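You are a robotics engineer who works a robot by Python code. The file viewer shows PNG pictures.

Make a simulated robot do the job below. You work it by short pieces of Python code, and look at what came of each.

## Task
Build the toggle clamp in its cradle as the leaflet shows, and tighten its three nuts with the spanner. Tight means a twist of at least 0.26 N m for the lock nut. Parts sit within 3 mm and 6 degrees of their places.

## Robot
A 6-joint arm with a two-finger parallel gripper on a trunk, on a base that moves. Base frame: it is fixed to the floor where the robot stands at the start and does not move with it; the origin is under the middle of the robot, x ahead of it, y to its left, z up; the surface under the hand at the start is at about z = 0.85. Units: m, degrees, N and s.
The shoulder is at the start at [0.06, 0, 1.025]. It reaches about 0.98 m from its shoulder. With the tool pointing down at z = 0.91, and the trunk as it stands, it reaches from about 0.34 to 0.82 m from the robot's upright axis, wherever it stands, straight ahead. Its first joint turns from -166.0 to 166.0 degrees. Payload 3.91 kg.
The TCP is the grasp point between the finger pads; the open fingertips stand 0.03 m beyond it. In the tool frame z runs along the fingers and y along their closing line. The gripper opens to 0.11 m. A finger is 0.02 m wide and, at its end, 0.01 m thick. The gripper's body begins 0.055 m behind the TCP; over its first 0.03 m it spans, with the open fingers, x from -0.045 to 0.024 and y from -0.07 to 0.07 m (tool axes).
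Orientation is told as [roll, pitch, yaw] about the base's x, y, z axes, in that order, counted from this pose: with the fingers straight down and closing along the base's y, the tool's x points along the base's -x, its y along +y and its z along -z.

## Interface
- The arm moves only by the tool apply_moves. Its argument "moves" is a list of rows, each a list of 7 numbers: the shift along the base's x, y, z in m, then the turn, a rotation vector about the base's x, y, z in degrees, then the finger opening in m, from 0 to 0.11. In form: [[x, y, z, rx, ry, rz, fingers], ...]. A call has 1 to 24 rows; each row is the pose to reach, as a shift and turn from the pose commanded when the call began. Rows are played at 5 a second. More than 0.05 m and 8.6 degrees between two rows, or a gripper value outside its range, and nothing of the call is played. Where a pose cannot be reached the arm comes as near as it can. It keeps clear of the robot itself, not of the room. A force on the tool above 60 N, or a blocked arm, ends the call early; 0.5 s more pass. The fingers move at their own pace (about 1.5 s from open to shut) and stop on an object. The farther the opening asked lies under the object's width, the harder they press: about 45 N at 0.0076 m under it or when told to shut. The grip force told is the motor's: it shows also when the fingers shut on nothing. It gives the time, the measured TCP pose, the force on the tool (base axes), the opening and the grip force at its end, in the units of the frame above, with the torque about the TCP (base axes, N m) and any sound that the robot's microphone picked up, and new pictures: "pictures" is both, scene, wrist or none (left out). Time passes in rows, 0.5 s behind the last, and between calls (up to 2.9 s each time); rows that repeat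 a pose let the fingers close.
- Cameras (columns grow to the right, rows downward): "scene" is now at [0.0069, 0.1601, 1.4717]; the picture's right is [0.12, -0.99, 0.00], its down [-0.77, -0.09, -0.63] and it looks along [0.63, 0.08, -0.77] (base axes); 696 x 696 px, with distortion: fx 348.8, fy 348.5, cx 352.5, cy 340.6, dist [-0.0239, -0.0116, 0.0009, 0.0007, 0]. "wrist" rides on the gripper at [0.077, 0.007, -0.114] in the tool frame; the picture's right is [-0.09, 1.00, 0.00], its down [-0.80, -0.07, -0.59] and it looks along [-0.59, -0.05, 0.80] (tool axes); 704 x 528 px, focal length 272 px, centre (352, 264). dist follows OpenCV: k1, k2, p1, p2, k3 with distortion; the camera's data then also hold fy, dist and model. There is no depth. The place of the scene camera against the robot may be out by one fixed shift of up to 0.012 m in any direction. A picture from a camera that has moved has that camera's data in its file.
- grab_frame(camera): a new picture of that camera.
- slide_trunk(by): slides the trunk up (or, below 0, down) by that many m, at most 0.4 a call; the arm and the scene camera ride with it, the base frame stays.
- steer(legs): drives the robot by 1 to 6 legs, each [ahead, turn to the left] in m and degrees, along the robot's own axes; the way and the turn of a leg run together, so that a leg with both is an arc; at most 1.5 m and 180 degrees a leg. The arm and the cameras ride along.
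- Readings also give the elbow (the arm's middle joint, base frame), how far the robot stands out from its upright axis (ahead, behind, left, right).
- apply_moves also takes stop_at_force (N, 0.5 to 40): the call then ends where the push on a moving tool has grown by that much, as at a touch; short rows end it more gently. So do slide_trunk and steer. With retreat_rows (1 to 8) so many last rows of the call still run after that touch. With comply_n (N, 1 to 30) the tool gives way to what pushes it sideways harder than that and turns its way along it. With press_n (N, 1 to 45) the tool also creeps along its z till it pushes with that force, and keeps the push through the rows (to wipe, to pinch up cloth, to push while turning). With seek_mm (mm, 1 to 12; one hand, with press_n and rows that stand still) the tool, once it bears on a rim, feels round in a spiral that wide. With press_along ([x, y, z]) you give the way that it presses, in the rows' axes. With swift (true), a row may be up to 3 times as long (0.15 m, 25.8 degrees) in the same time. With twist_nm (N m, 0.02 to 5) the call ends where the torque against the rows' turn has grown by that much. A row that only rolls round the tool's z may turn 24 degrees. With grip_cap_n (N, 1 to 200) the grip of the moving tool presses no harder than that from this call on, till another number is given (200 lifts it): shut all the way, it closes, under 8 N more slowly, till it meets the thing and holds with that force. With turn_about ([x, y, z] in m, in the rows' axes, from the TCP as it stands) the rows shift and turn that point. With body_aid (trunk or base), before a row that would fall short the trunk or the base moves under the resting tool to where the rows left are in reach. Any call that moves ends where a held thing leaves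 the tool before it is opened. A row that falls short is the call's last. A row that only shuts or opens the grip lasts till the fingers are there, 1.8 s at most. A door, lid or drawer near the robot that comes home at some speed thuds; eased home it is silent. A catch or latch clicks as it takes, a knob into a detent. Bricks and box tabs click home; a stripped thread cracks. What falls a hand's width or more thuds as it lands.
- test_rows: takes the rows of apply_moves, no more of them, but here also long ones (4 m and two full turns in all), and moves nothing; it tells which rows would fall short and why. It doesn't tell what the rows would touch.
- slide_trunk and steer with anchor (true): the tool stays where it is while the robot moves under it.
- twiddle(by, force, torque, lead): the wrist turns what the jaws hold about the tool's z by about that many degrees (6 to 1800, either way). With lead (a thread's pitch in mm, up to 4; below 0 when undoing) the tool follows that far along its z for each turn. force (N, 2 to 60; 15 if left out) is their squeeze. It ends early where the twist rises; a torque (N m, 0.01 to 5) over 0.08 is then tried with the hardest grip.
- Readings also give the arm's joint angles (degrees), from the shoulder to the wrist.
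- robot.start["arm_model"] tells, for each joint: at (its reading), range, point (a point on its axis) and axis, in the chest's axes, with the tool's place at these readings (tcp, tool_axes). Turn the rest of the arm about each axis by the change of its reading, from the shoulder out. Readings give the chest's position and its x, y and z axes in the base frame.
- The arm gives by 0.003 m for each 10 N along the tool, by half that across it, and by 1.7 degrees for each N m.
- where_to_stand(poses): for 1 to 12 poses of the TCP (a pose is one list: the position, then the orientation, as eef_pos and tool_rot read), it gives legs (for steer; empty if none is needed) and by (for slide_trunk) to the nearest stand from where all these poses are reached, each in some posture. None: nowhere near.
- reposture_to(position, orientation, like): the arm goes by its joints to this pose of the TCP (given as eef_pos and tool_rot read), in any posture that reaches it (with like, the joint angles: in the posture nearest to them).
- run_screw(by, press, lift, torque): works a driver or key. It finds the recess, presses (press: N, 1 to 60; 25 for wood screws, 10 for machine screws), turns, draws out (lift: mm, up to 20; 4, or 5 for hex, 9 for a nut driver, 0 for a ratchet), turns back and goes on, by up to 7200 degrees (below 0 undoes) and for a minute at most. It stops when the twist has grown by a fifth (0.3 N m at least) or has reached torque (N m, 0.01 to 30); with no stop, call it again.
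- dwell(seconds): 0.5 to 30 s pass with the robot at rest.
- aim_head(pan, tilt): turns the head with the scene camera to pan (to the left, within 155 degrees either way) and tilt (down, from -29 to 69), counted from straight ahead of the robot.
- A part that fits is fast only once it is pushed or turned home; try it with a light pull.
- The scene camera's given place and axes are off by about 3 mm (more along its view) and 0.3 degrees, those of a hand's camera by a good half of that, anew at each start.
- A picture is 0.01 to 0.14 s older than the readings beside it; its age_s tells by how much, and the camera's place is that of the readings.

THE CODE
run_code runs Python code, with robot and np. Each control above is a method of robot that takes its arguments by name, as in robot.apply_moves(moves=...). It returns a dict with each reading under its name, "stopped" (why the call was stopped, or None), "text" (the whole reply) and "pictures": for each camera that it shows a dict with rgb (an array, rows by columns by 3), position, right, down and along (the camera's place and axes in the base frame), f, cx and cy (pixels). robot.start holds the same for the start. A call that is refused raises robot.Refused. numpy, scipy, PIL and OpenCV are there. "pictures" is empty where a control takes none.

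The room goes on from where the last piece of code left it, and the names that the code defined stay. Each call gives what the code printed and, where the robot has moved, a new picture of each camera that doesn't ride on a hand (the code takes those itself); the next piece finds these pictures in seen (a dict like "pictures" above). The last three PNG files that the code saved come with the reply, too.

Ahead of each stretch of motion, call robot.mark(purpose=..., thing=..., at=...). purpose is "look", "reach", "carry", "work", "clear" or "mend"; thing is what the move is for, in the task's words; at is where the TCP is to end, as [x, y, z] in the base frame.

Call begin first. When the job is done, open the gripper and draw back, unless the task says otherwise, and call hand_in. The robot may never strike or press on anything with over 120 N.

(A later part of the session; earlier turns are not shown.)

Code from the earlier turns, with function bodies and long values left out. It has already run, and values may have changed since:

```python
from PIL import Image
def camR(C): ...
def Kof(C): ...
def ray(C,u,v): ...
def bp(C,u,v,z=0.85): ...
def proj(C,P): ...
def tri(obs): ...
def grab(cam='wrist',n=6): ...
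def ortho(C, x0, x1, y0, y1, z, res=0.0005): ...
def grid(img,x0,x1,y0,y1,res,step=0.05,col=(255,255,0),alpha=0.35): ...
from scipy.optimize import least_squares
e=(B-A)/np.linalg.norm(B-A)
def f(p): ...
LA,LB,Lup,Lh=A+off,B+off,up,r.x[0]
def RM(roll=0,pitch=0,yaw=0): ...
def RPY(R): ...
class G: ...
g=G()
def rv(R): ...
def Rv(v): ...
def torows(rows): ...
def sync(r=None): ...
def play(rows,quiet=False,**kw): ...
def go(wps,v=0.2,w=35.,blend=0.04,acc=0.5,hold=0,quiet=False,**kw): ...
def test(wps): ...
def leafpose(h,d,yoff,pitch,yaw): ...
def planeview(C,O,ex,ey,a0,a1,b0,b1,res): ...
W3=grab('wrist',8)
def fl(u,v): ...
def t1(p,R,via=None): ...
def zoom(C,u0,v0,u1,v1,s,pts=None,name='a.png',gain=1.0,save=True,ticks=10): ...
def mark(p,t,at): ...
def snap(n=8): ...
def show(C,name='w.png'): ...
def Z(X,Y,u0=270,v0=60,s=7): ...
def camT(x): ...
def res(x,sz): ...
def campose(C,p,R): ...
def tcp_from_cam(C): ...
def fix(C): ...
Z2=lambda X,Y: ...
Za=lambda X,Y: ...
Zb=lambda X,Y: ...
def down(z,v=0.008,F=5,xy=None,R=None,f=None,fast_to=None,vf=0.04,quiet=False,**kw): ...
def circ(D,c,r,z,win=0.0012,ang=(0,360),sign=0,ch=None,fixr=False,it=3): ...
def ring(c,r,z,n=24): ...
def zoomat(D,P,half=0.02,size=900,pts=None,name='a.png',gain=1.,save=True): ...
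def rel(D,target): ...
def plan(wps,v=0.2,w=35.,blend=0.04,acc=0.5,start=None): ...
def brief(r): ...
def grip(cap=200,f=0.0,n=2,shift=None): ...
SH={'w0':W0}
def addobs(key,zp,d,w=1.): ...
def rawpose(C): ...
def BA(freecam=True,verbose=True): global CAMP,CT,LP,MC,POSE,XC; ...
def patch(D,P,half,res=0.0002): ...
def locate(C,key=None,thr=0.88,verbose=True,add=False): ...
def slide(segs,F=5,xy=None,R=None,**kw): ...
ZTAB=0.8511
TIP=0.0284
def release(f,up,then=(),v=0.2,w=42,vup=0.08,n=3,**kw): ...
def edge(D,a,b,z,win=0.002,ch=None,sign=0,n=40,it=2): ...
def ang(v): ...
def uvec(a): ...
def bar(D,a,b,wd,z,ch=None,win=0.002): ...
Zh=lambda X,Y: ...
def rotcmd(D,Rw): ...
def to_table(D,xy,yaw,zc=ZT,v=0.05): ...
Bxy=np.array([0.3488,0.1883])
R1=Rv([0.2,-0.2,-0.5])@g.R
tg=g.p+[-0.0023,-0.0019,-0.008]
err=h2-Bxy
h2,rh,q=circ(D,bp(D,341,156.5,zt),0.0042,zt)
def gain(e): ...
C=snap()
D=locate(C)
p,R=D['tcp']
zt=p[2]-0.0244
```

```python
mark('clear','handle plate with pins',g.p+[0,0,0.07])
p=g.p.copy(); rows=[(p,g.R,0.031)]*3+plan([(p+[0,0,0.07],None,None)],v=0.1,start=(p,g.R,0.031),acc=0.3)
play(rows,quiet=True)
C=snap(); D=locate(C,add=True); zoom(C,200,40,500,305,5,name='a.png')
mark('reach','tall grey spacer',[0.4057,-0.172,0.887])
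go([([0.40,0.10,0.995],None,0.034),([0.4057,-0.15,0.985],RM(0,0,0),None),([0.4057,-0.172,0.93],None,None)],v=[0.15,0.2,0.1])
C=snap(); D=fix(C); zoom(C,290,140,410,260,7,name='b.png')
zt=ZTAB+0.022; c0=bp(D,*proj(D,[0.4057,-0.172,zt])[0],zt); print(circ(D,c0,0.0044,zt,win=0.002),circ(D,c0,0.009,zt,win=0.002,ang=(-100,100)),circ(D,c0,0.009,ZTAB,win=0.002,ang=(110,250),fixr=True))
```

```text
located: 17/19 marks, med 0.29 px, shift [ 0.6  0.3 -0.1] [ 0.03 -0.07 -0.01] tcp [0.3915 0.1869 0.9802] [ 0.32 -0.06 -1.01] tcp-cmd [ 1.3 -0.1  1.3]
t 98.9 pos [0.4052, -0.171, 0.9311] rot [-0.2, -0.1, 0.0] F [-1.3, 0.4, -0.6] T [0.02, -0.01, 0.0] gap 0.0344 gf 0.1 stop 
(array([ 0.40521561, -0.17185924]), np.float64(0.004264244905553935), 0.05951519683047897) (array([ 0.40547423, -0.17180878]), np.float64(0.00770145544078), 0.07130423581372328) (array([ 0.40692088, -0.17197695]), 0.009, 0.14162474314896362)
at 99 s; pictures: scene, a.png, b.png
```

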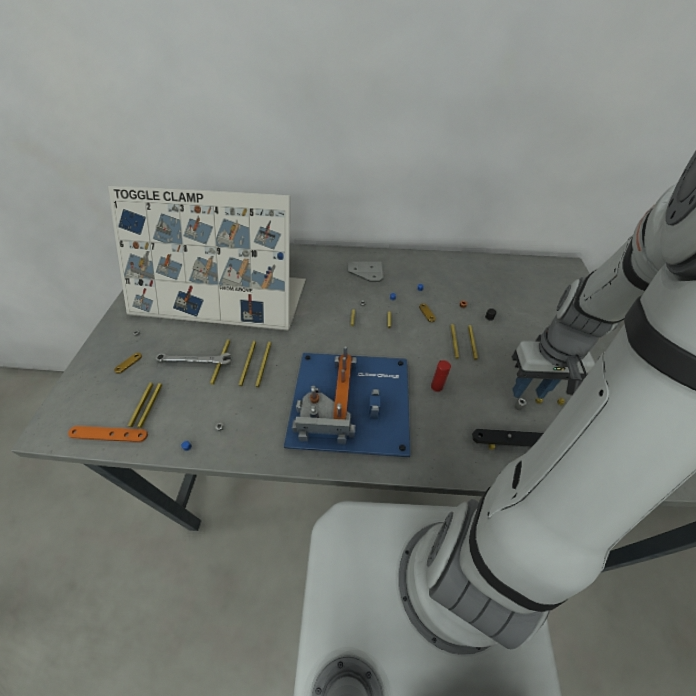

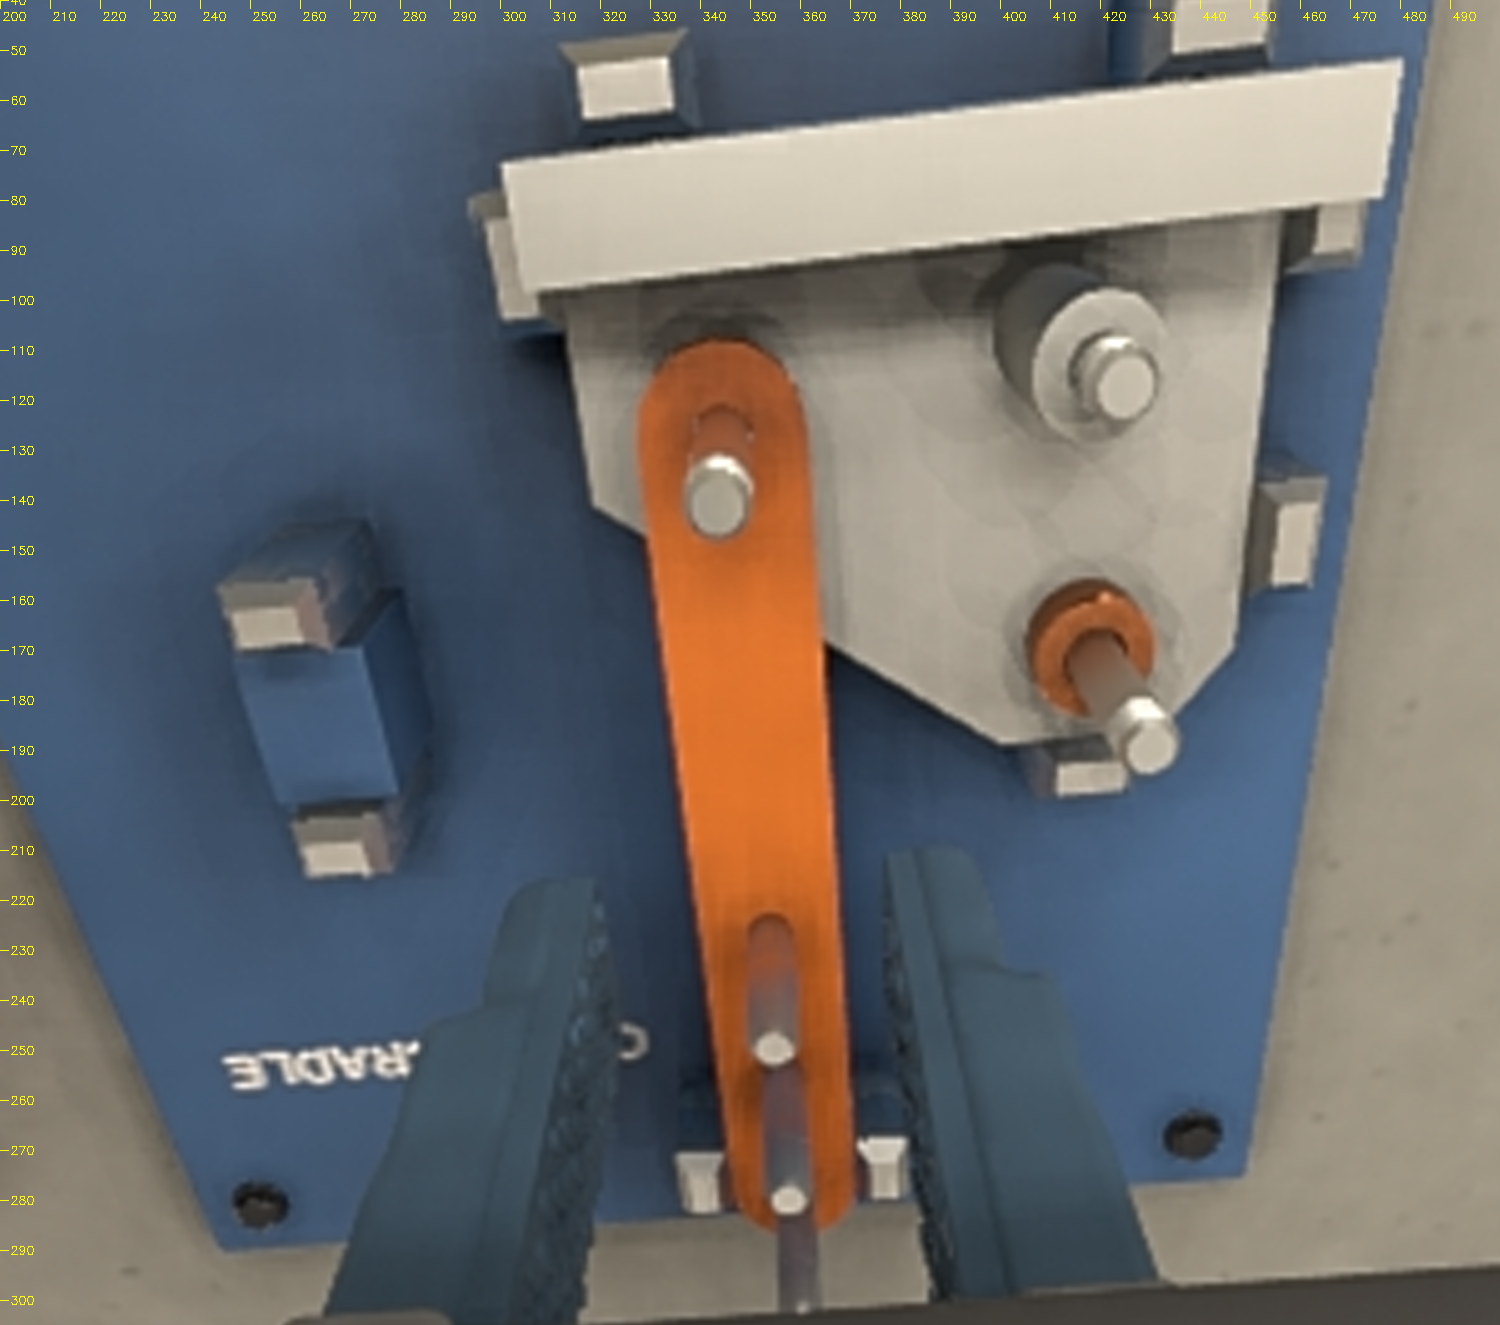

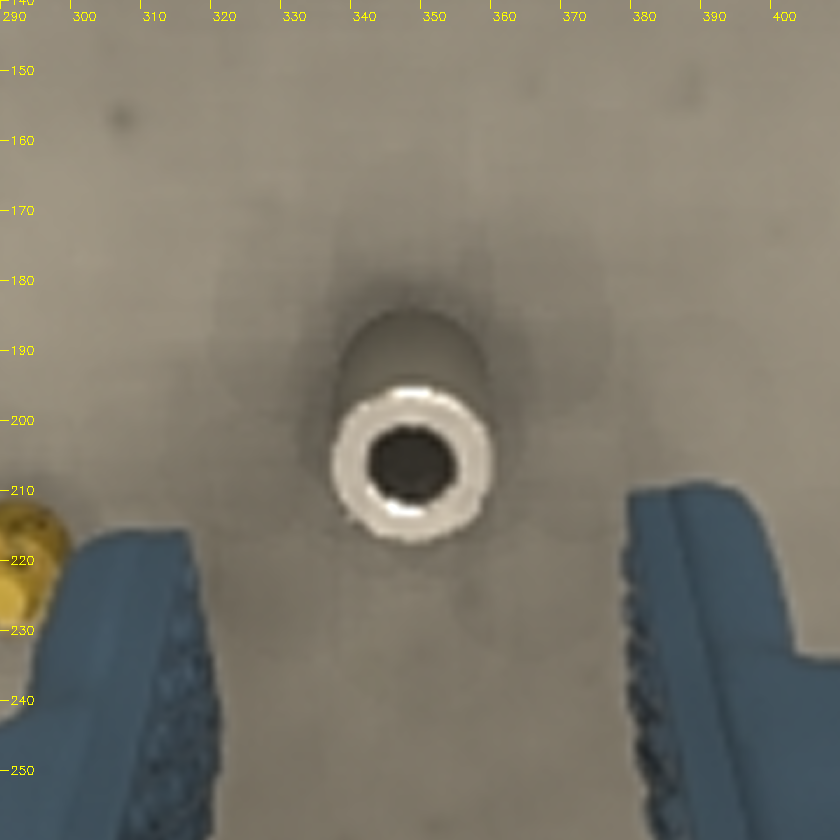

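```python
tg=rel(D,[0.4056,-0.1719,0.8855])
go([([tg[0],tg[1],0.91],None,None),(tg,None,None)],v=0.06,acc=0.3,quiet=True)
C=snap(); D=fix(C); c,rr,q=circ(D,[0.4055,-0.1719],0.0043,zt,win=0.002); print(c,rr,D['tcp'][0]); 
assert np.linalg.norm(c-D['tcp'][0][:2])<0.004 and abs(rr-0.0043)<0.0005
grip(30); Cg=snap(); Dg=fix(Cg); zg=(Dg['tcp'][0][2]+D['tcp'][0][2])/2; print(zg)
mark('carry','tall grey spacer',[*Bxy,0.918])
go([(g.p+[0,0,0.10],None,None),([0.36,0.14,0.995],None,None),([Bxy[0],Bxy[1]-0.001,0.985],None,None),([Bxy[0]-0.0005,Bxy[1]-0.001,0.966],None,None)],v=[0.15,0.2,0.12,0.05],hold=1)
C=snap(); D=locate(C); p,R=D['tcp']; zb=p[2]-(zg-ZTAB); zt=zb+0.022
c,rr,q=circ(D,p[:2],0.0043,zt,win=0.002); c2,r2,q=circ(D,c,0.0077,zt); c3,r3,q=circ(D,c,0.008,zb+0.0005,ang=(110,250),fixr=True); print(c,rr,c2,r2,c3,'err',((c2-Bxy)*1000).round(2))
zoomat(D,[*c,zb],0.024,size=800,pts=np.r_[ring(c2,0.0077,zt),ring(c2,0.008,zb),ring(Bxy,0.004,0.884)])
```

```text
[ 0.40432606 -0.17183649] 0.0043280252035104915 [ 0.40509617 -0.17252359  0.88506969]
t 102.0 pos [0.4055, -0.1722, 0.8858] rot [-0.2, 0.3, 0.0] F [-0.1, -0.4, 0.7] T [0.01, 0.01, -0.01] gap 0.0142 gf 24.3 stop 
    mean force: [0.18, 0.07, 0.45]
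0.885381836621612
t 105.9 pos [0.3496, 0.1885, 0.9673] rot [-0.2, 0.3, 0.0] F [-0.1, -0.2, -1.2] T [-0.01, 0.01, -0.03] gap 0.0142 gf 24.1 stop 
located: 11/12 marks, med 0.28 px, shift [ 0.  -0.6 -0.1] [-0.01  0.01 -0.02] tcp [0.3491 0.1878 0.9677] [-0.19  0.3  -0.04] tcp-cmd [0.8 0.5 1.7]
[0.3485632  0.18807078] 0.004281626644003057 [0.34853667 0.18800814] 0.007938615450185151 [0.34873006 0.18767167] err [-0.26 -0.29]
at 106 s; pictures: scene, a.png
```

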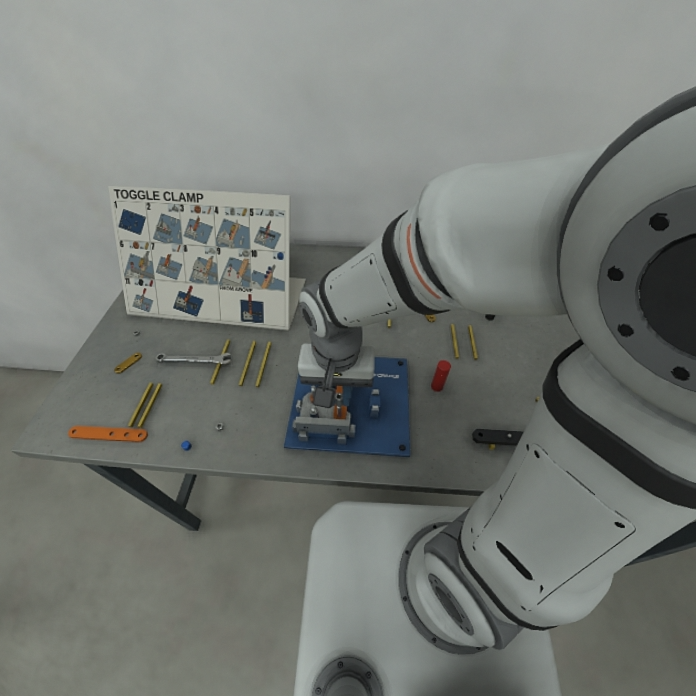

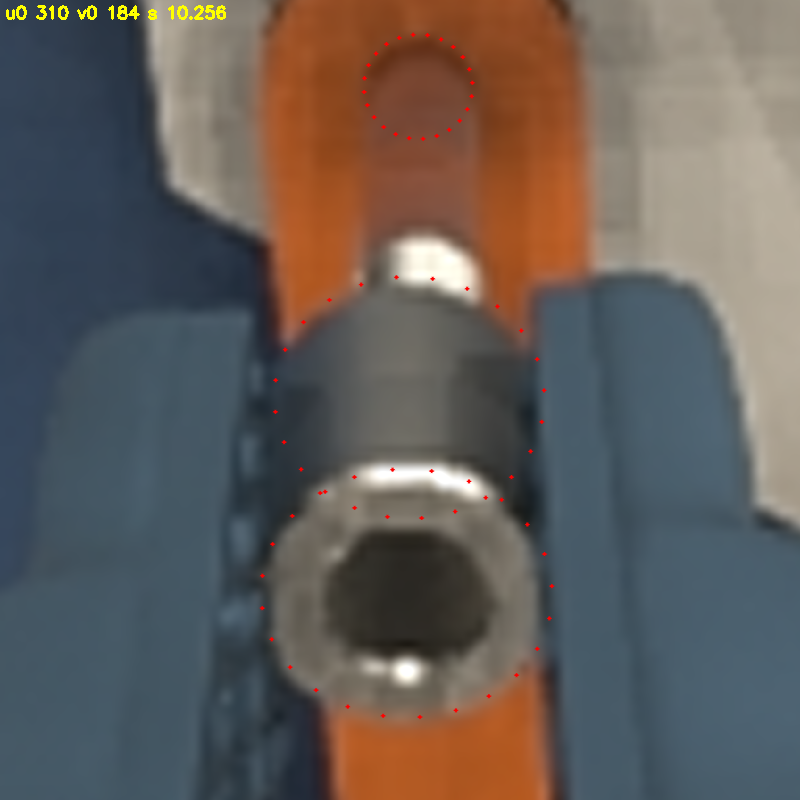

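```python
r=slide([(0.959,0.015),(0.946,0.009),(0.923,0.024),(0.914,0.008)],F=5,xy=g.p[:2]+[0.00015,0.00025])
C=snap(); D=locate(C); zoomat(D,[*Bxy,0.91],0.03,size=600)
```

```text
t 108.4 pos [0.3505, 0.1879, 0.9522] rot [-0.2, 0.3, 0.1] F [-0.7, 0.4, 0.9] T [0.0, 0.01, -0.03] gap 0.0142 gf 24.1 stop stopped in row 10: the force on the tool changed by as much as was ask
located: 10/12 marks, med 0.26 px, shift [-0.4  0.6 -0.5] [-0.05 -0.15 -0.06] tcp [0.3496 0.1887 0.9522] [-0.25  0.18 -0.02] tcp-cmd [-0.9  0.8 -0. ]
at 108 s; pictures: scene, a.png
```

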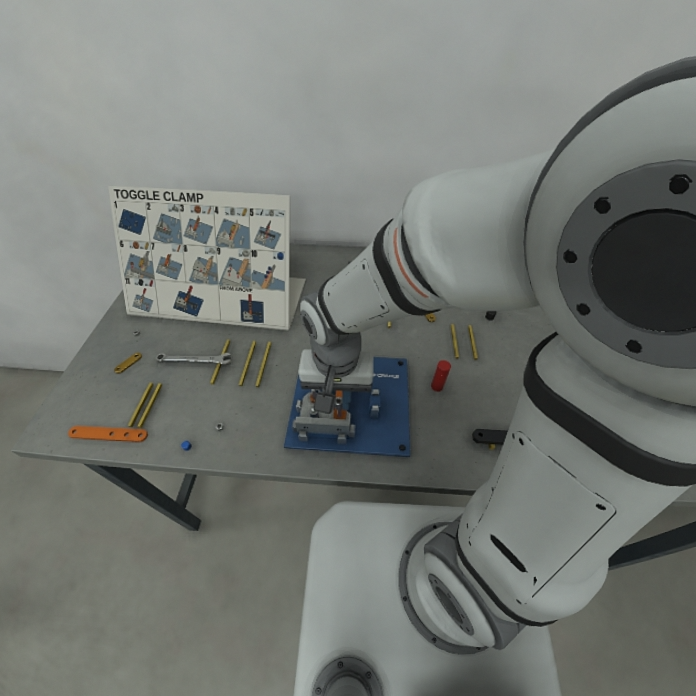

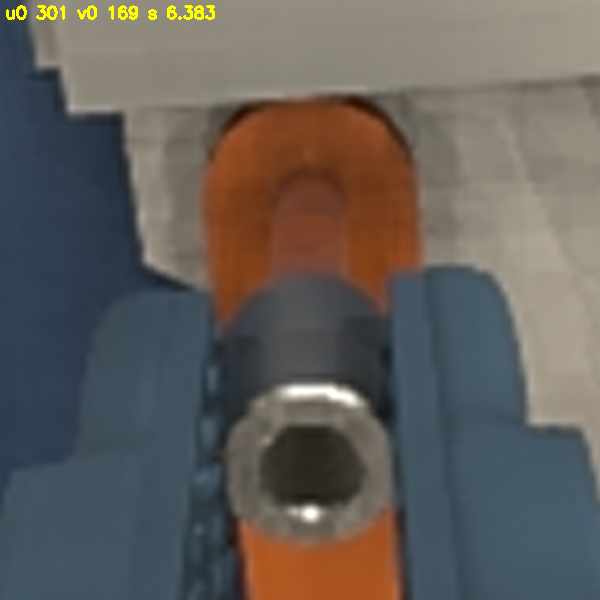

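```python
def wiggle(bias=(0,0),rad=0.0003,n=6,rest=10,F=4,**kw):
    b=np.array(bias,float); rows=[(g.p+np.r_[b,0],g.R,g.f)]
    rows+=[(g.p+np.r_[b+rad*uvec(360*i/n),0],g.R,g.f) for i in range(n)]
    rows+=[(g.p+np.r_[b,0],g.R,g.f)]*rest
    return play(rows,press_n=F,**kw)
r=wiggle((-0.0002,-0.00035),rest=9)
C=snap(); D=locate(C); zoomat(D,[*Bxy,0.90],0.03,size=600)
```

```text
t 111.8 pos [0.3499, 0.1877, 0.9529] rot [-0.1, 0.3, 0.0] F [0.1, -0.3, 6.6] T [-0.04, 0.02, -0.01] gap 0.0142 gf 24.3 stop 
    mean force: [-0.94, 2.63, 3.64]
located: 10/12 marks, med 0.26 px, shift [-0.6  0.8 -0.9] [-0.02 -0.19 -0.02] tcp [0.3495 0.1879 0.9522] [-0.11  0.14 -0.1 ] tcp-cmd [-0.4  0.2 -0.7]
at 112 s; pictures: scene, a.png
```

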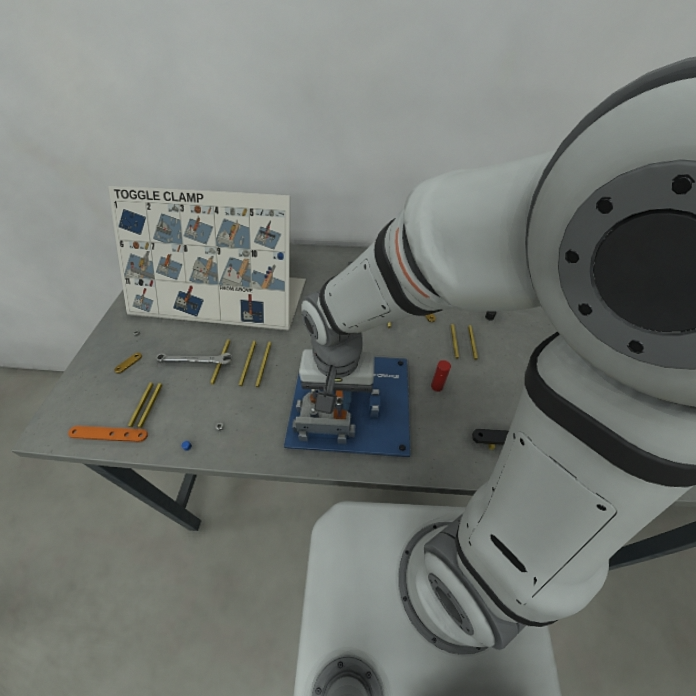

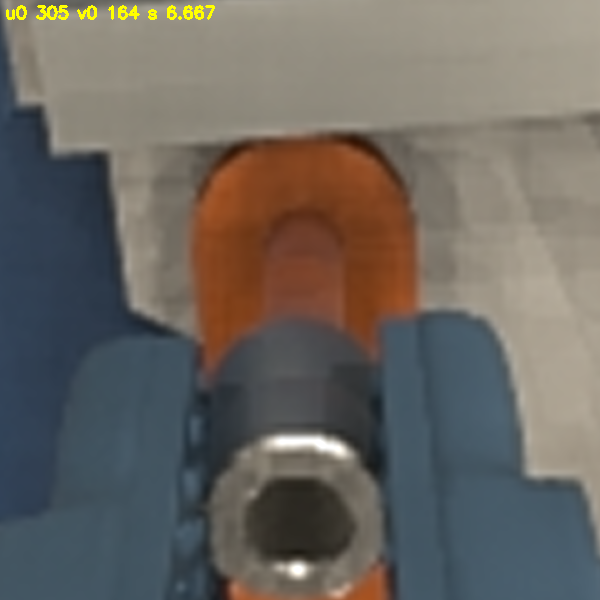

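```python
xy=g.p[:2]+[-0.0004,0.00025]
r=slide([(g.p[2]+0.0012,0.004),(0.946,0.007),(0.923,0.024),(0.914,0.008)],F=7,xy=xy)
C=snap(); D=locate(C); zoomat(D,[*Bxy,0.90],0.03,size=600)
```

```text
t 115.7 pos [0.3488, 0.1885, 0.92] rot [-0.2, 0.3, 0.0] F [0.3, -0.5, 1.3] T [0.04, 0.04, -0.01] gap 0.0142 gf 24.1 stop stopped in row 17: the force on the tool changed by as much as was ask
located: 7/9 marks, med 0.32 px, shift [ 0.3  0.4 -0.8] [-0.06 -0.14 -0.01] tcp [0.3487 0.1881 0.9194] [-0.25  0.23 -0.04] tcp-cmd [-0.1 -0.4 -0.6]
at 116 s; pictures: scene, a.png
```

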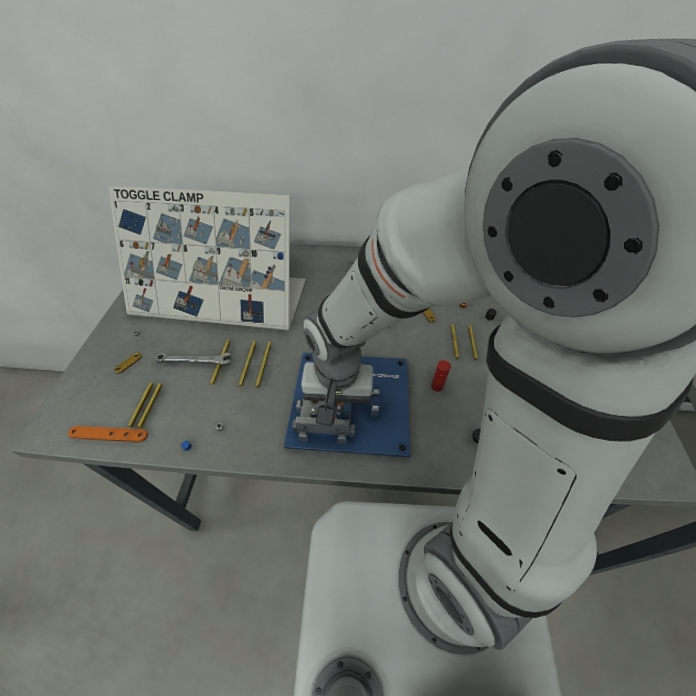

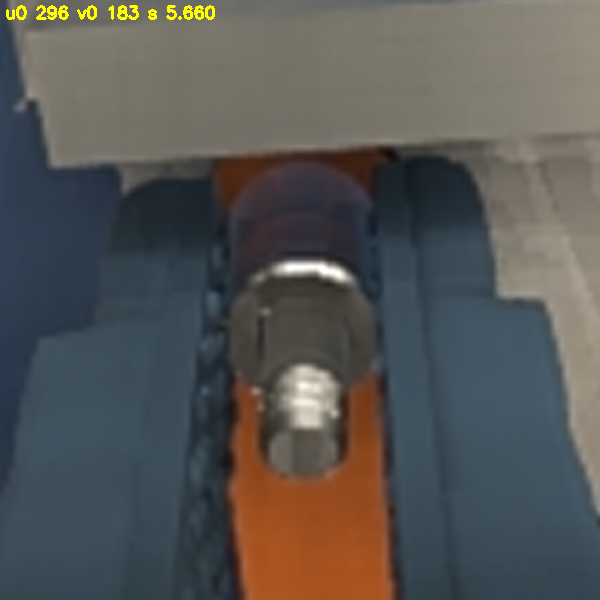

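```python
def clear(thing,f,up,n=3,v=0.1):
    mark('clear',thing,g.p+[0,0,up]); p=g.p.copy()
    return play([(p,g.R,f)]*n+plan([(p+[0,0,up],None,None)],v=v,start=(p,g.R,f),acc=0.3),quiet=True)
clear('tall grey spacer',0.023,0.055)
mark('reach','link',[0.666,-0.010,0.88])
go([([0.40,0.17,1.0],None,0.036),([0.64,0.0,0.975],RM(0,0,22),None),([0.666,-0.010,0.925],None,None)],v=[0.15,0.22,0.1])
C=snap(); D=fix(C); show(C); zoom(C,290,140,410,260,7,name='b.png')
```

```text
t 121.5 pos [0.666, -0.0109, 0.9246] rot [0.1, -0.2, 21.8] F [0.3, 0.4, -0.4] T [0.01, -0.02, -0.01] gap 0.0361 gf 0.2 stop
at 121 s; pictures: scene, w.png, b.png
```

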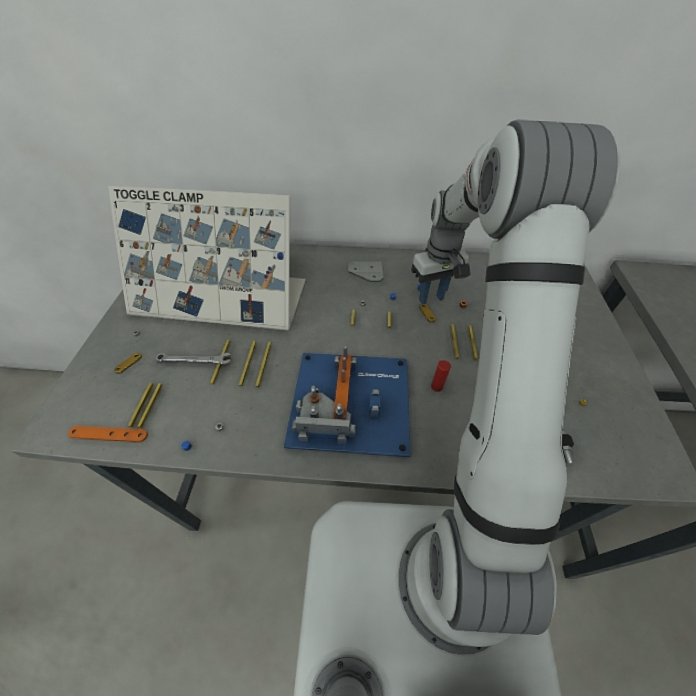

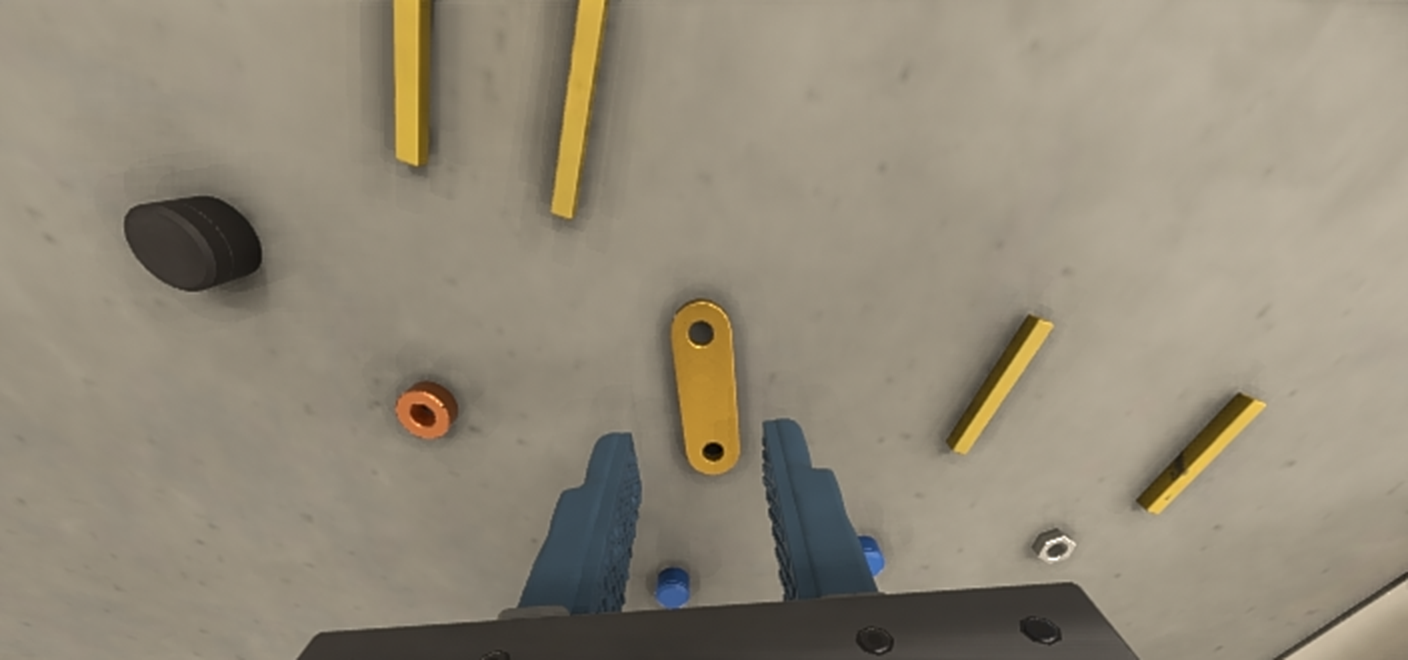

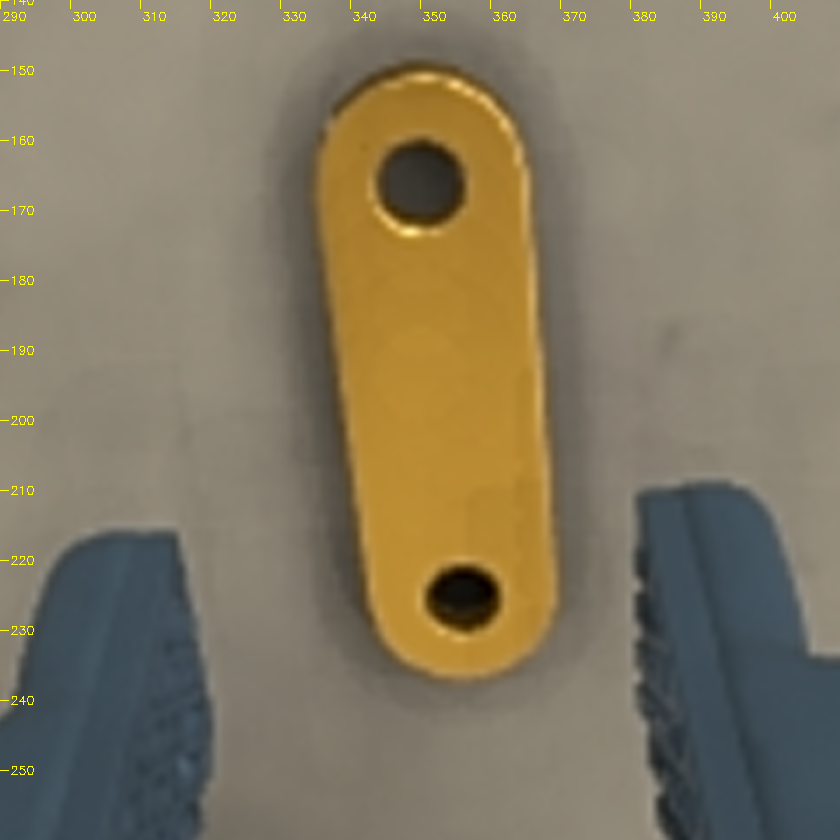

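```python
zt=ZTAB+0.005; Zl=lambda X,Y:Z(X,Y,290,140,7)
ha,ra,_=circ(D,bp(D,*Zl(421,184),zt),0.0042,zt); hb,rb,_=circ(D,bp(D,*Zl(463,598),zt),0.0042,zt)
oa=circ(D,ha,0.01,zt,ang=(115,290),ch=(1,0.5,-1.5),sign=-1); ob=circ(D,hb,0.01,zt,ang=(-65,110),ch=(1,0.5,-1.5),sign=-1)
a,b,w1,w2=bar(D,ha,hb,0.020,zt,ch=(1,0.5,-1.5)); yl=ang(b-a); print(ha,ra,hb,rb,np.linalg.norm(hb-ha),yl,w1,w2,oa,ob)
for nm,u,v,z in [('o.spacer2',422,415,ZTAB+0.01),('cap',672,592,ZTAB+0.012),('cap',868,556,ZTAB+0.012),('nut',1056,549,ZTAB+0.0065),('pad',166,249,ZTAB+0.022)]: print(nm,bp(D,u/2-.25,v/2-.25,z).round(4))
gp=hb-0.018*uvec(yl); mark('reach','link',[*gp,0.880])
to_table(D,gp,yl)
C=snap(); D=fix(C); print(D['tcp'][0])
hb2,rb,_=circ(D,hb,0.0042,zt,win=0.002); ha2,ra,_=circ(D,ha,0.0042,zt,win=0.002); loc=D['tcp'][1].T@(np.r_[hb2,zt]-D['tcp'][0]); print(hb2,rb,ha2,ra,loc)
assert abs(loc[1])<0.003 and abs(loc[0]+0.018)<0.004 and abs(rb-0.0042)<0.0005
grip(200,shift=g.R@np.array([0,loc[1]*0.6,0])+[0,0,0.0006],n=3); Cg=snap(); zoom(Cg,300,160,400,290,6,name='b.png')
```

```text
[ 0.64278561 -0.01686232] 0.004135640471716854 [ 6.83557844e-01 -2.41390692e-06] 0.004006338781448865 0.04412064544533914 22.28072312074595 0.02008366779473175 0.020233489152561134 (array([ 0.64230318, -0.01684272]), np.float64(0.009760191622429639), 0.040040028247257026) (array([ 6.83446838e-01, -1.64198297e-04]), np.float64(0.009939619876400546), 0.036949770129632714)
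o.spacer2 [ 0.6962 -0.1027  0.8611]
cap [0.7516 0.0022 0.8631]
cap [0.7085 0.0755 0.8631]
nut [0.6859 0.1543 0.8576]
pad [ 0.6578 -0.1639  0.8731]
t 124.6 pos [0.6673, -0.0067, 0.8791] rot [0.2, -0.2, 22.4] F [-0.7, -0.8, 1.4] T [-0.03, -0.01, 0.0] gap 0.0361 gf 0.5 stop stopped in row 5: the force on the tool changed by as much as was aske
[ 0.66743802 -0.00689052  0.8797828 ]
[6.83005507e-01 2.69601281e-04] 0.004030025285585667 [ 0.64239635 -0.01652284] 0.004157027158725189 [-0.01708444  0.00065733  0.02371031]
t 125.7 pos [0.666, -0.0067, 0.8812] rot [0.2, -0.2, 22.4] F [1.1, -1.2, 0.9] T [-0.01, 0.0, -0.01] gap 0.0187 gf 44.5 stop 
    mean force: [0.67, -0.44, 0.01]
at 126 s; pictures: scene, b.png
```

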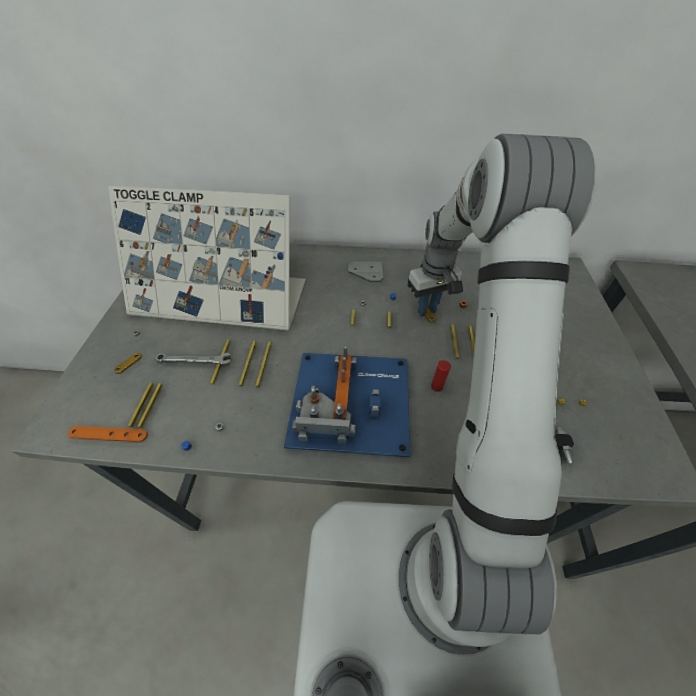

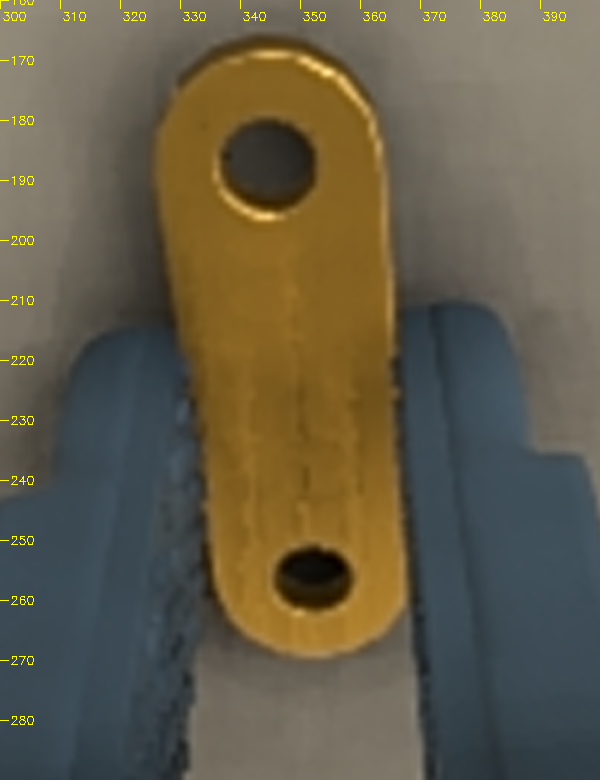

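```python
kH=max(k for k in POSE if k!='w0'); DH=campose(SH[kH],*POSE[kH]); Zk=lambda X,Y:Z(X,Y,200,40,5)
a,b,w1,w2=bar(DH,Bxy+0.02*uvec(-0.8),Bxy+0.125*uvec(-0.8),0.024,0.8845,ch=(1,0,-1)); print(kH,a,b,w1,w2,ang(b-a),ang(b-Bxy))
print('pin1 base',circ(DH,Bxy+0.078*uvec(-0.8),0.004,0.8845,ang=(110,250),fixr=True,ch=(1,0,-1),sign=1))
for z in (0.918,0.92,0.922): print(z,bp(DH,*Zk(774,1048),z).round(4),bp(DH,*Zk(788,1199),z).round(4))
yH=ang(b-Bxy); P1=Bxy+0.078*uvec(yH); tgt=P1-0.0175*uvec(yH)
mark('carry','link',[*tgt,0.914])
go([(g.p+[0,0,0.07],None,None),([0.44,0.16,0.995],RM(0,0,yH),None),([*tgt,0.98],None,None),([*tgt,0.957],None,None)],v=[0.14,0.22,0.12,0.05],hold=1)
C=snap(); D=locate(C); p,R=D['tcp']; zt=p[2]-0.0243
hb2,rb,_=circ(D,bp(D,352.3,256.3,zt),0.0042,zt); ha2,ra,_=circ(D,bp(D,344.5,187.3,zt),0.0042,zt); print(hb2,ha2,np.linalg.norm(hb2-ha2),ang(hb2-ha2),'err',((hb2-P1)*1000).round(2))
zoomat(D,[*(ha2+hb2)/2,zt],0.04,size=900,pts=np.r_[ring(P1,0.003,0.92),ring(P1,0.004,0.8845),ring(hb2,0.0042,zt)])
```

```text
23 [0.36879945 0.18812126] [0.47378448 0.18631587] 0.02458254598475181 0.024581563756883522 -0.9851987745283791 -0.9094967605688205
pin1 base (array([0.42769129, 0.18717325]), 0.004, 0.04241204803776015)
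0.918 [0.4293 0.1871 0.918 ] [0.4599 0.1864 0.918 ]
0.92 [0.428  0.1872 0.92  ] [0.4582 0.1865 0.92  ]
0.922 [0.4267 0.1873 0.922 ] [0.4565 0.1866 0.922 ]
t 129.4 pos [0.4103, 0.1877, 0.9574] rot [-0.1, 0.0, -0.9] F [0.1, 0.1, -0.6] T [0.0, 0.02, 0.0] gap 0.0187 gf 44.8 stop 
located: 11/12 marks, med 0.18 px, shift [-0.2  0.1  0.3] [ 0.01  0.06 -0.03] tcp [0.4096 0.1873 0.958 ] [-0.14  0.03 -0.88] tcp-cmd [ 0.4 -0.1  1. ]
[0.42715529 0.18701054] [0.38305811 0.18777246] 0.044103765591901524 -0.9898590644600674 err [ 0.37 -0.05]
at 129 s; pictures: scene, a.png
```

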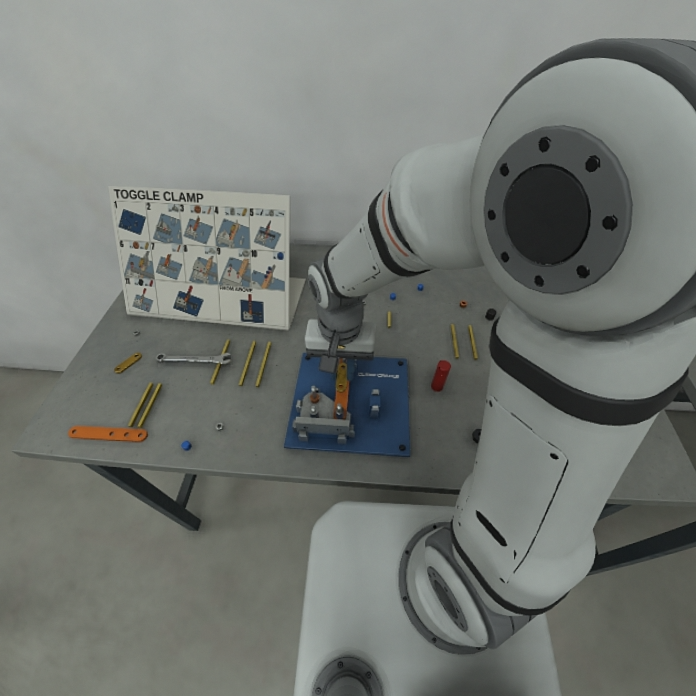

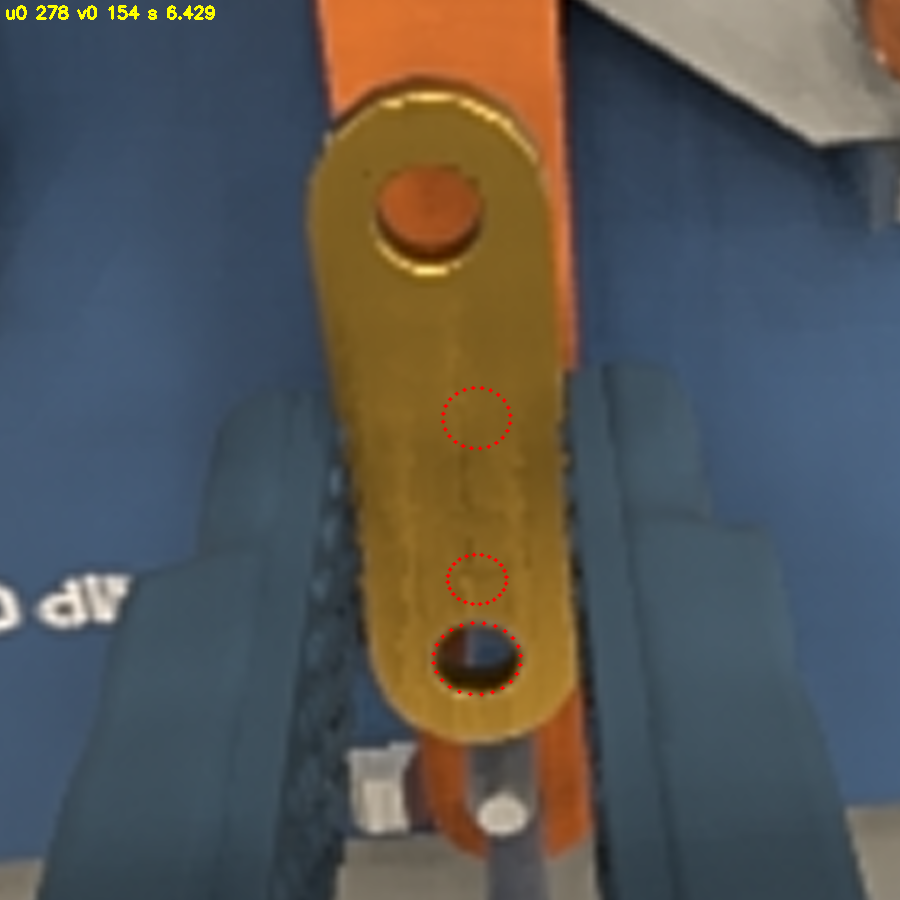

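```python
r=slide([(0.951,0.015),(0.942,0.009),(0.919,0.024),(0.909,0.008)],F=5)
C=snap(); D=locate(C); zoomat(D,[0.41,0.187,0.89],0.045,size=700)
```

```text
t 133.8 pos [0.409, 0.1863, 0.9139] rot [-0.1, 0.0, -0.9] F [-0.6, 0.5, 0.3] T [0.01, 0.0, 0.03] gap 0.0187 gf 45.0 stop stopped in row 19: the force on the tool changed by as much as was ask
located: 9/9 marks, med 0.52 px, shift [ 0.4  0.5 -0.4] [-0.    0.01 -0.02] tcp [0.4099 0.1872 0.914 ] [-0.12 -0.03 -0.91] tcp-cmd [0.9 0.9 0.1]
at 134 s; pictures: scene, a.png
```

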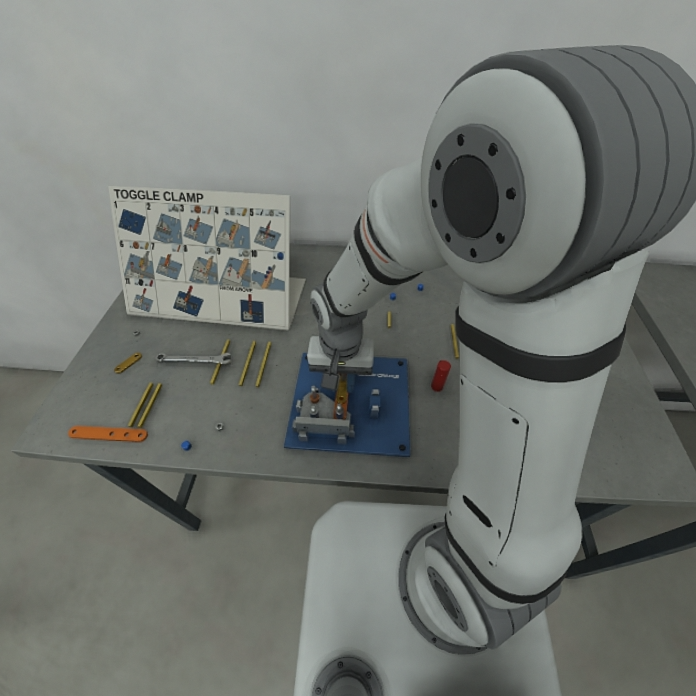

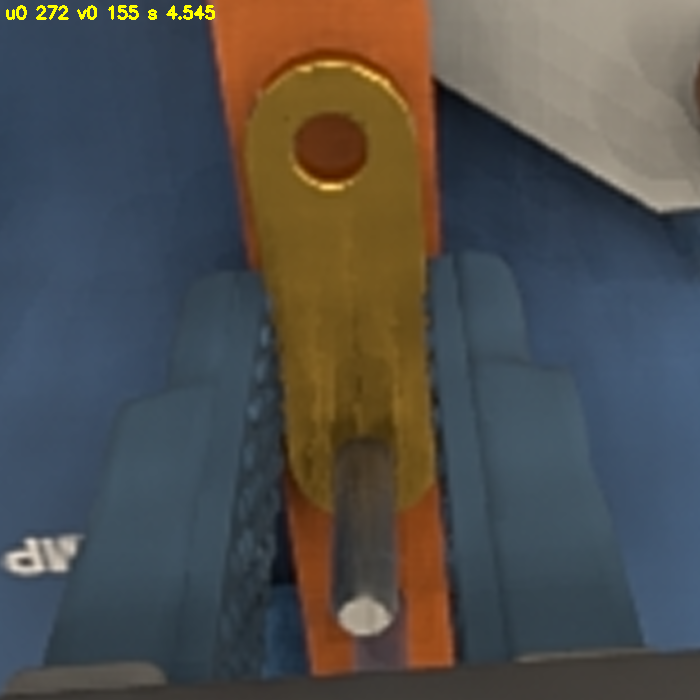

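```python
AM=robot.start['arm_model']; JI=[0,1,3,4,5,6]
def fk(q,chest,head=0.):
    R=np.eye(3); t=np.zeros(3); pts=[]
    for j,qq in zip(JI,q):
        a=np.array(AM['axis'][j]); p=np.array(AM['point'][j]); pts.append(R@p+t)
        Rj=Rv(a/np.linalg.norm(a)*(qq-AM['at'][j])); t=R@(p-Rj@p)+t; R=R@Rj
    H=Rv([0,0,head]); return H@(R@np.array(AM['tcp'])+t)+chest,H@R@np.array(AM['tool_axes']).T,[H@p+chest for p in pts]
def ik(p,R,q0,chest,head=0.):
    def f(q):
        a,b,_=fk(q,chest,head); return np.r_[(a-p)*1000,rv(b@R.T)*3,(q-q0)*0.003]
    s=least_squares(f,q0); return s.x,np.abs(s.fun[:6]).max()
def q6(r): return np.array(r['joint angles'])[JI]
# obstacle points: leaflet sheet, foot, gussets
nL=np.array([0.9973,-0.073,0]); ob=[LA+a*e+b*Lup for a in np.linspace(0,0.42,43) for b in np.linspace(0,0.301,31)]
ob+=[LA+a*e+b*nL+[0,0,0.003] for a in np.linspace(0,0.42,22) for b in np.linspace(0,0.192,11)]
for a in (0.085,0.335):
    f0=LA+a*e; f1=f0+0.182*nL; f2=f0+0.28*Lup
    ob+=[f1+s*(f2-f1) for s in np.linspace(0,1,30)]
OBP=np.array(ob)
from scipy.spatial import cKDTree
OT=cKDTree(OBP)
def boxpts(x,y,z,n=5): return np.array([[a,b,c] for a in np.linspace(*x,n) for b in np.linspace(*y,2*n) for c in np.linspace(*z,n)])
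def handpts(f): return {'fing':np.r_[boxpts((-.01,.01),(f/2,f/2+.017),(-.055,.0284),3),boxpts((-.01,.01),(-f/2-.017,-f/2),(-.055,.0284),3)],'body':boxpts((-.045,.026),(-.07,.07),(-.125,-.055)),'cam':boxpts((.055,.105),(-.02,.035),(-.15,-.10),3)}
def check(rows,r=None,chest=None,head=None,q=None,wall=0.955):
    r=r or g.last; chest=np.array(r['chest position']) if chest is None else chest; head=ang(r['chest axes'][0]) if head is None else head; q=q6(r) if q is None else q
    m={}
    def upd(k,v,i):
        if k not in m or v<m[k][0]: m[k]=(round(float(v),3),i)
    for i,(p,R,f) in enumerate(rows):
        q,err=ik(p,R,q,chest,head); _,_,J=fk(q,chest,head); upd('-ikerr',-err,i); upd('elbow',q[2],i); upd('-elbow',-q[2],i)
        for nm,a,b,rad in [('upper',J[1],J[2],0.06),('fore',J[2],J[4],0.05),('wrist',J[4],p-0.12*R[:,2],0.05)]:
            P=a+np.linspace(0,1,20)[:,None]*(b-a); upd(nm,OT.query(P)[0].min()-rad,i); upd('wall',wall-P[:,0].max()-rad,i)
        for nm,P in handpts(f).items():
            P=p+P@R.T; upd(nm,OT.query(P)[0].min(),i); upd('wall',wall-P[:,0].max(),i)
            if nm!='fing': upd('z '+nm,P[:,2].min()-0.85,i)
    print(m,'q',q.round(0)); return q
a,b,J=fk(q6(g.last),np.array(g.last['chest position'])); print(a,RPY(b))
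for nm,u,v in [('gus top',470,470),('gus',574,672)]:
    rr=ray(W3,*fl(u,v)); f0=LA+0.335*e; t=(f0-W3['position'])@e/(rr@e); print(nm,W3['position']+t*rr)
SP=np.array([0.856,0.385])
for tilt,az in [(42,65),(45,70),(40,60)]:
    Rs=RM(0,-tilt,az); corner=Rs@np.array([0.01,0,TIP]); pg=np.r_[SP,ZTAB+0.001]-corner
    wps=[([0.41,0.187,0.975],None,0.034),([0.66,0.15,1.0],RM(0,-25,45),None),(pg+[-0.035,-0.09,0.07],Rs,None),(pg+[-0.008,-0.017,0.03],None,None),(pg,None,None)]
    print(tilt,az,pg.round(3)); check(plan(wps))
```

```text
[0.41008203 0.1866713  0.91499995] [-0.19470242 -0.00332735 -0.85083613]
gus top [0.73468565 0.40119186 0.99728028]
gus [0.77454163 0.39827471 0.85489206]
42 65 [0.851 0.375 0.88 ]
{'-ikerr': (-0.0, 19), 'elbow': (45.044, 19), '-elbow': (-132.893, 0), 'upper': (0.26, 19), 'wall': (0.042, 19), 'fore': (0.042, 19), 'wrist': (0.058, 18), 'fing': (0.039, 18), 'body': (0.023, 19), 'z body': (0.053, 19), 'cam': (0.062, 19), 'z cam': (0.034, 19)} q [-20.  68.  45.  43.  44. -71.]
45 70 [0.852 0.373 0.879]
{'-ikerr': (-0.0, 19), 'elbow': (43.026, 19), '-elbow': (-132.893, 0), 'upper': (0.256, 19), 'wall': (0.04, 19), 'fore': (0.058, 19), 'wrist': (0.071, 19), 'fing': (0.038, 18), 'body': (0.027, 19), 'z body': (0.05, 19), 'cam': (0.063, 19), 'z cam': (0.026, 19)} q [-19.  69.  43.  49.  47. -79.]
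40 60 [0.851 0.376 0.88 ]
{'-ikerr': (-0.0, 19), 'elbow': (46.906, 19), '-elbow': (-132.893, 0), 'upper': (0.263, 19), 'wall': (0.044, 19), 'fore': (0.029, 19), 'wrist': (0.044, 18), 'fing': (0.041, 18), 'body': (0.019, 19), 'z body': (0.056, 19), 'cam': (0.06, 19), 'z cam': (0.039, 19)} q [-21.  67.  47.  39.  40. -64.]
at 134 s; pictures: none, as the robot has not moved
```

```python
clear('link',0.028,0.062)
C=snap(); D=locate(C,add=True); zoomat(D,[0.41,0.187,0.89],0.07,size=800,name='a.png')
print(circ(D,[0.3831,0.1878],0.0042,0.890))
Rs=RM(0,-43,68); corner=Rs@np.array([0.01,0,TIP]); pg=np.r_[SP,ZTAB+0.001]-corner
wps=[([0.47,0.18,0.995],None,0.036),([0.66,0.15,1.0],RM(0,-25,45),None),(pg+[-0.04,-0.10,0.075],Rs,None),(pg+[-0.008,-0.02,0.032],None,None)]
test(wps)
mark('reach','short grey spacer',pg)
go(wps,v=[0.15,0.2,0.16,0.08],w=32)
C=snap(); D=fix(C); Image.fromarray(C['rgb'][:330][::-1,::-1]).resize((1408,660),Image.LANCZOS).save('w.png'); zoomat(D,[*SP,0.857],0.025,name='b.png',size=800,pts=np.r_[ring(SP,0.008,ZTAB),ring(SP,0.008,ZTAB+0.012)],gain=1.3)
```

```text
located: 13/14 marks, med 0.21 px, shift [0.5 0.7 0.8] [ 0.01 -0.01 -0.  ] tcp [0.4084 0.1874 0.9763] [-0.07 -0.07 -0.88] tcp-cmd [-0.6  1.1  0.4]
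(array([0.38317753, 0.1878345 ]), np.float64(0.004166801972953887), 0.043931662516906084)
every row is in reach
t 142.4 pos [0.8435, 0.3545, 0.9119] rot [0.4, -42.8, 67.5] F [0.1, 0.6, 0.0] T [0.02, 0.02, 0.02] gap 0.0357 gf 0.1 stop
at 142 s; pictures: scene, a.png, w.png, b.png
```

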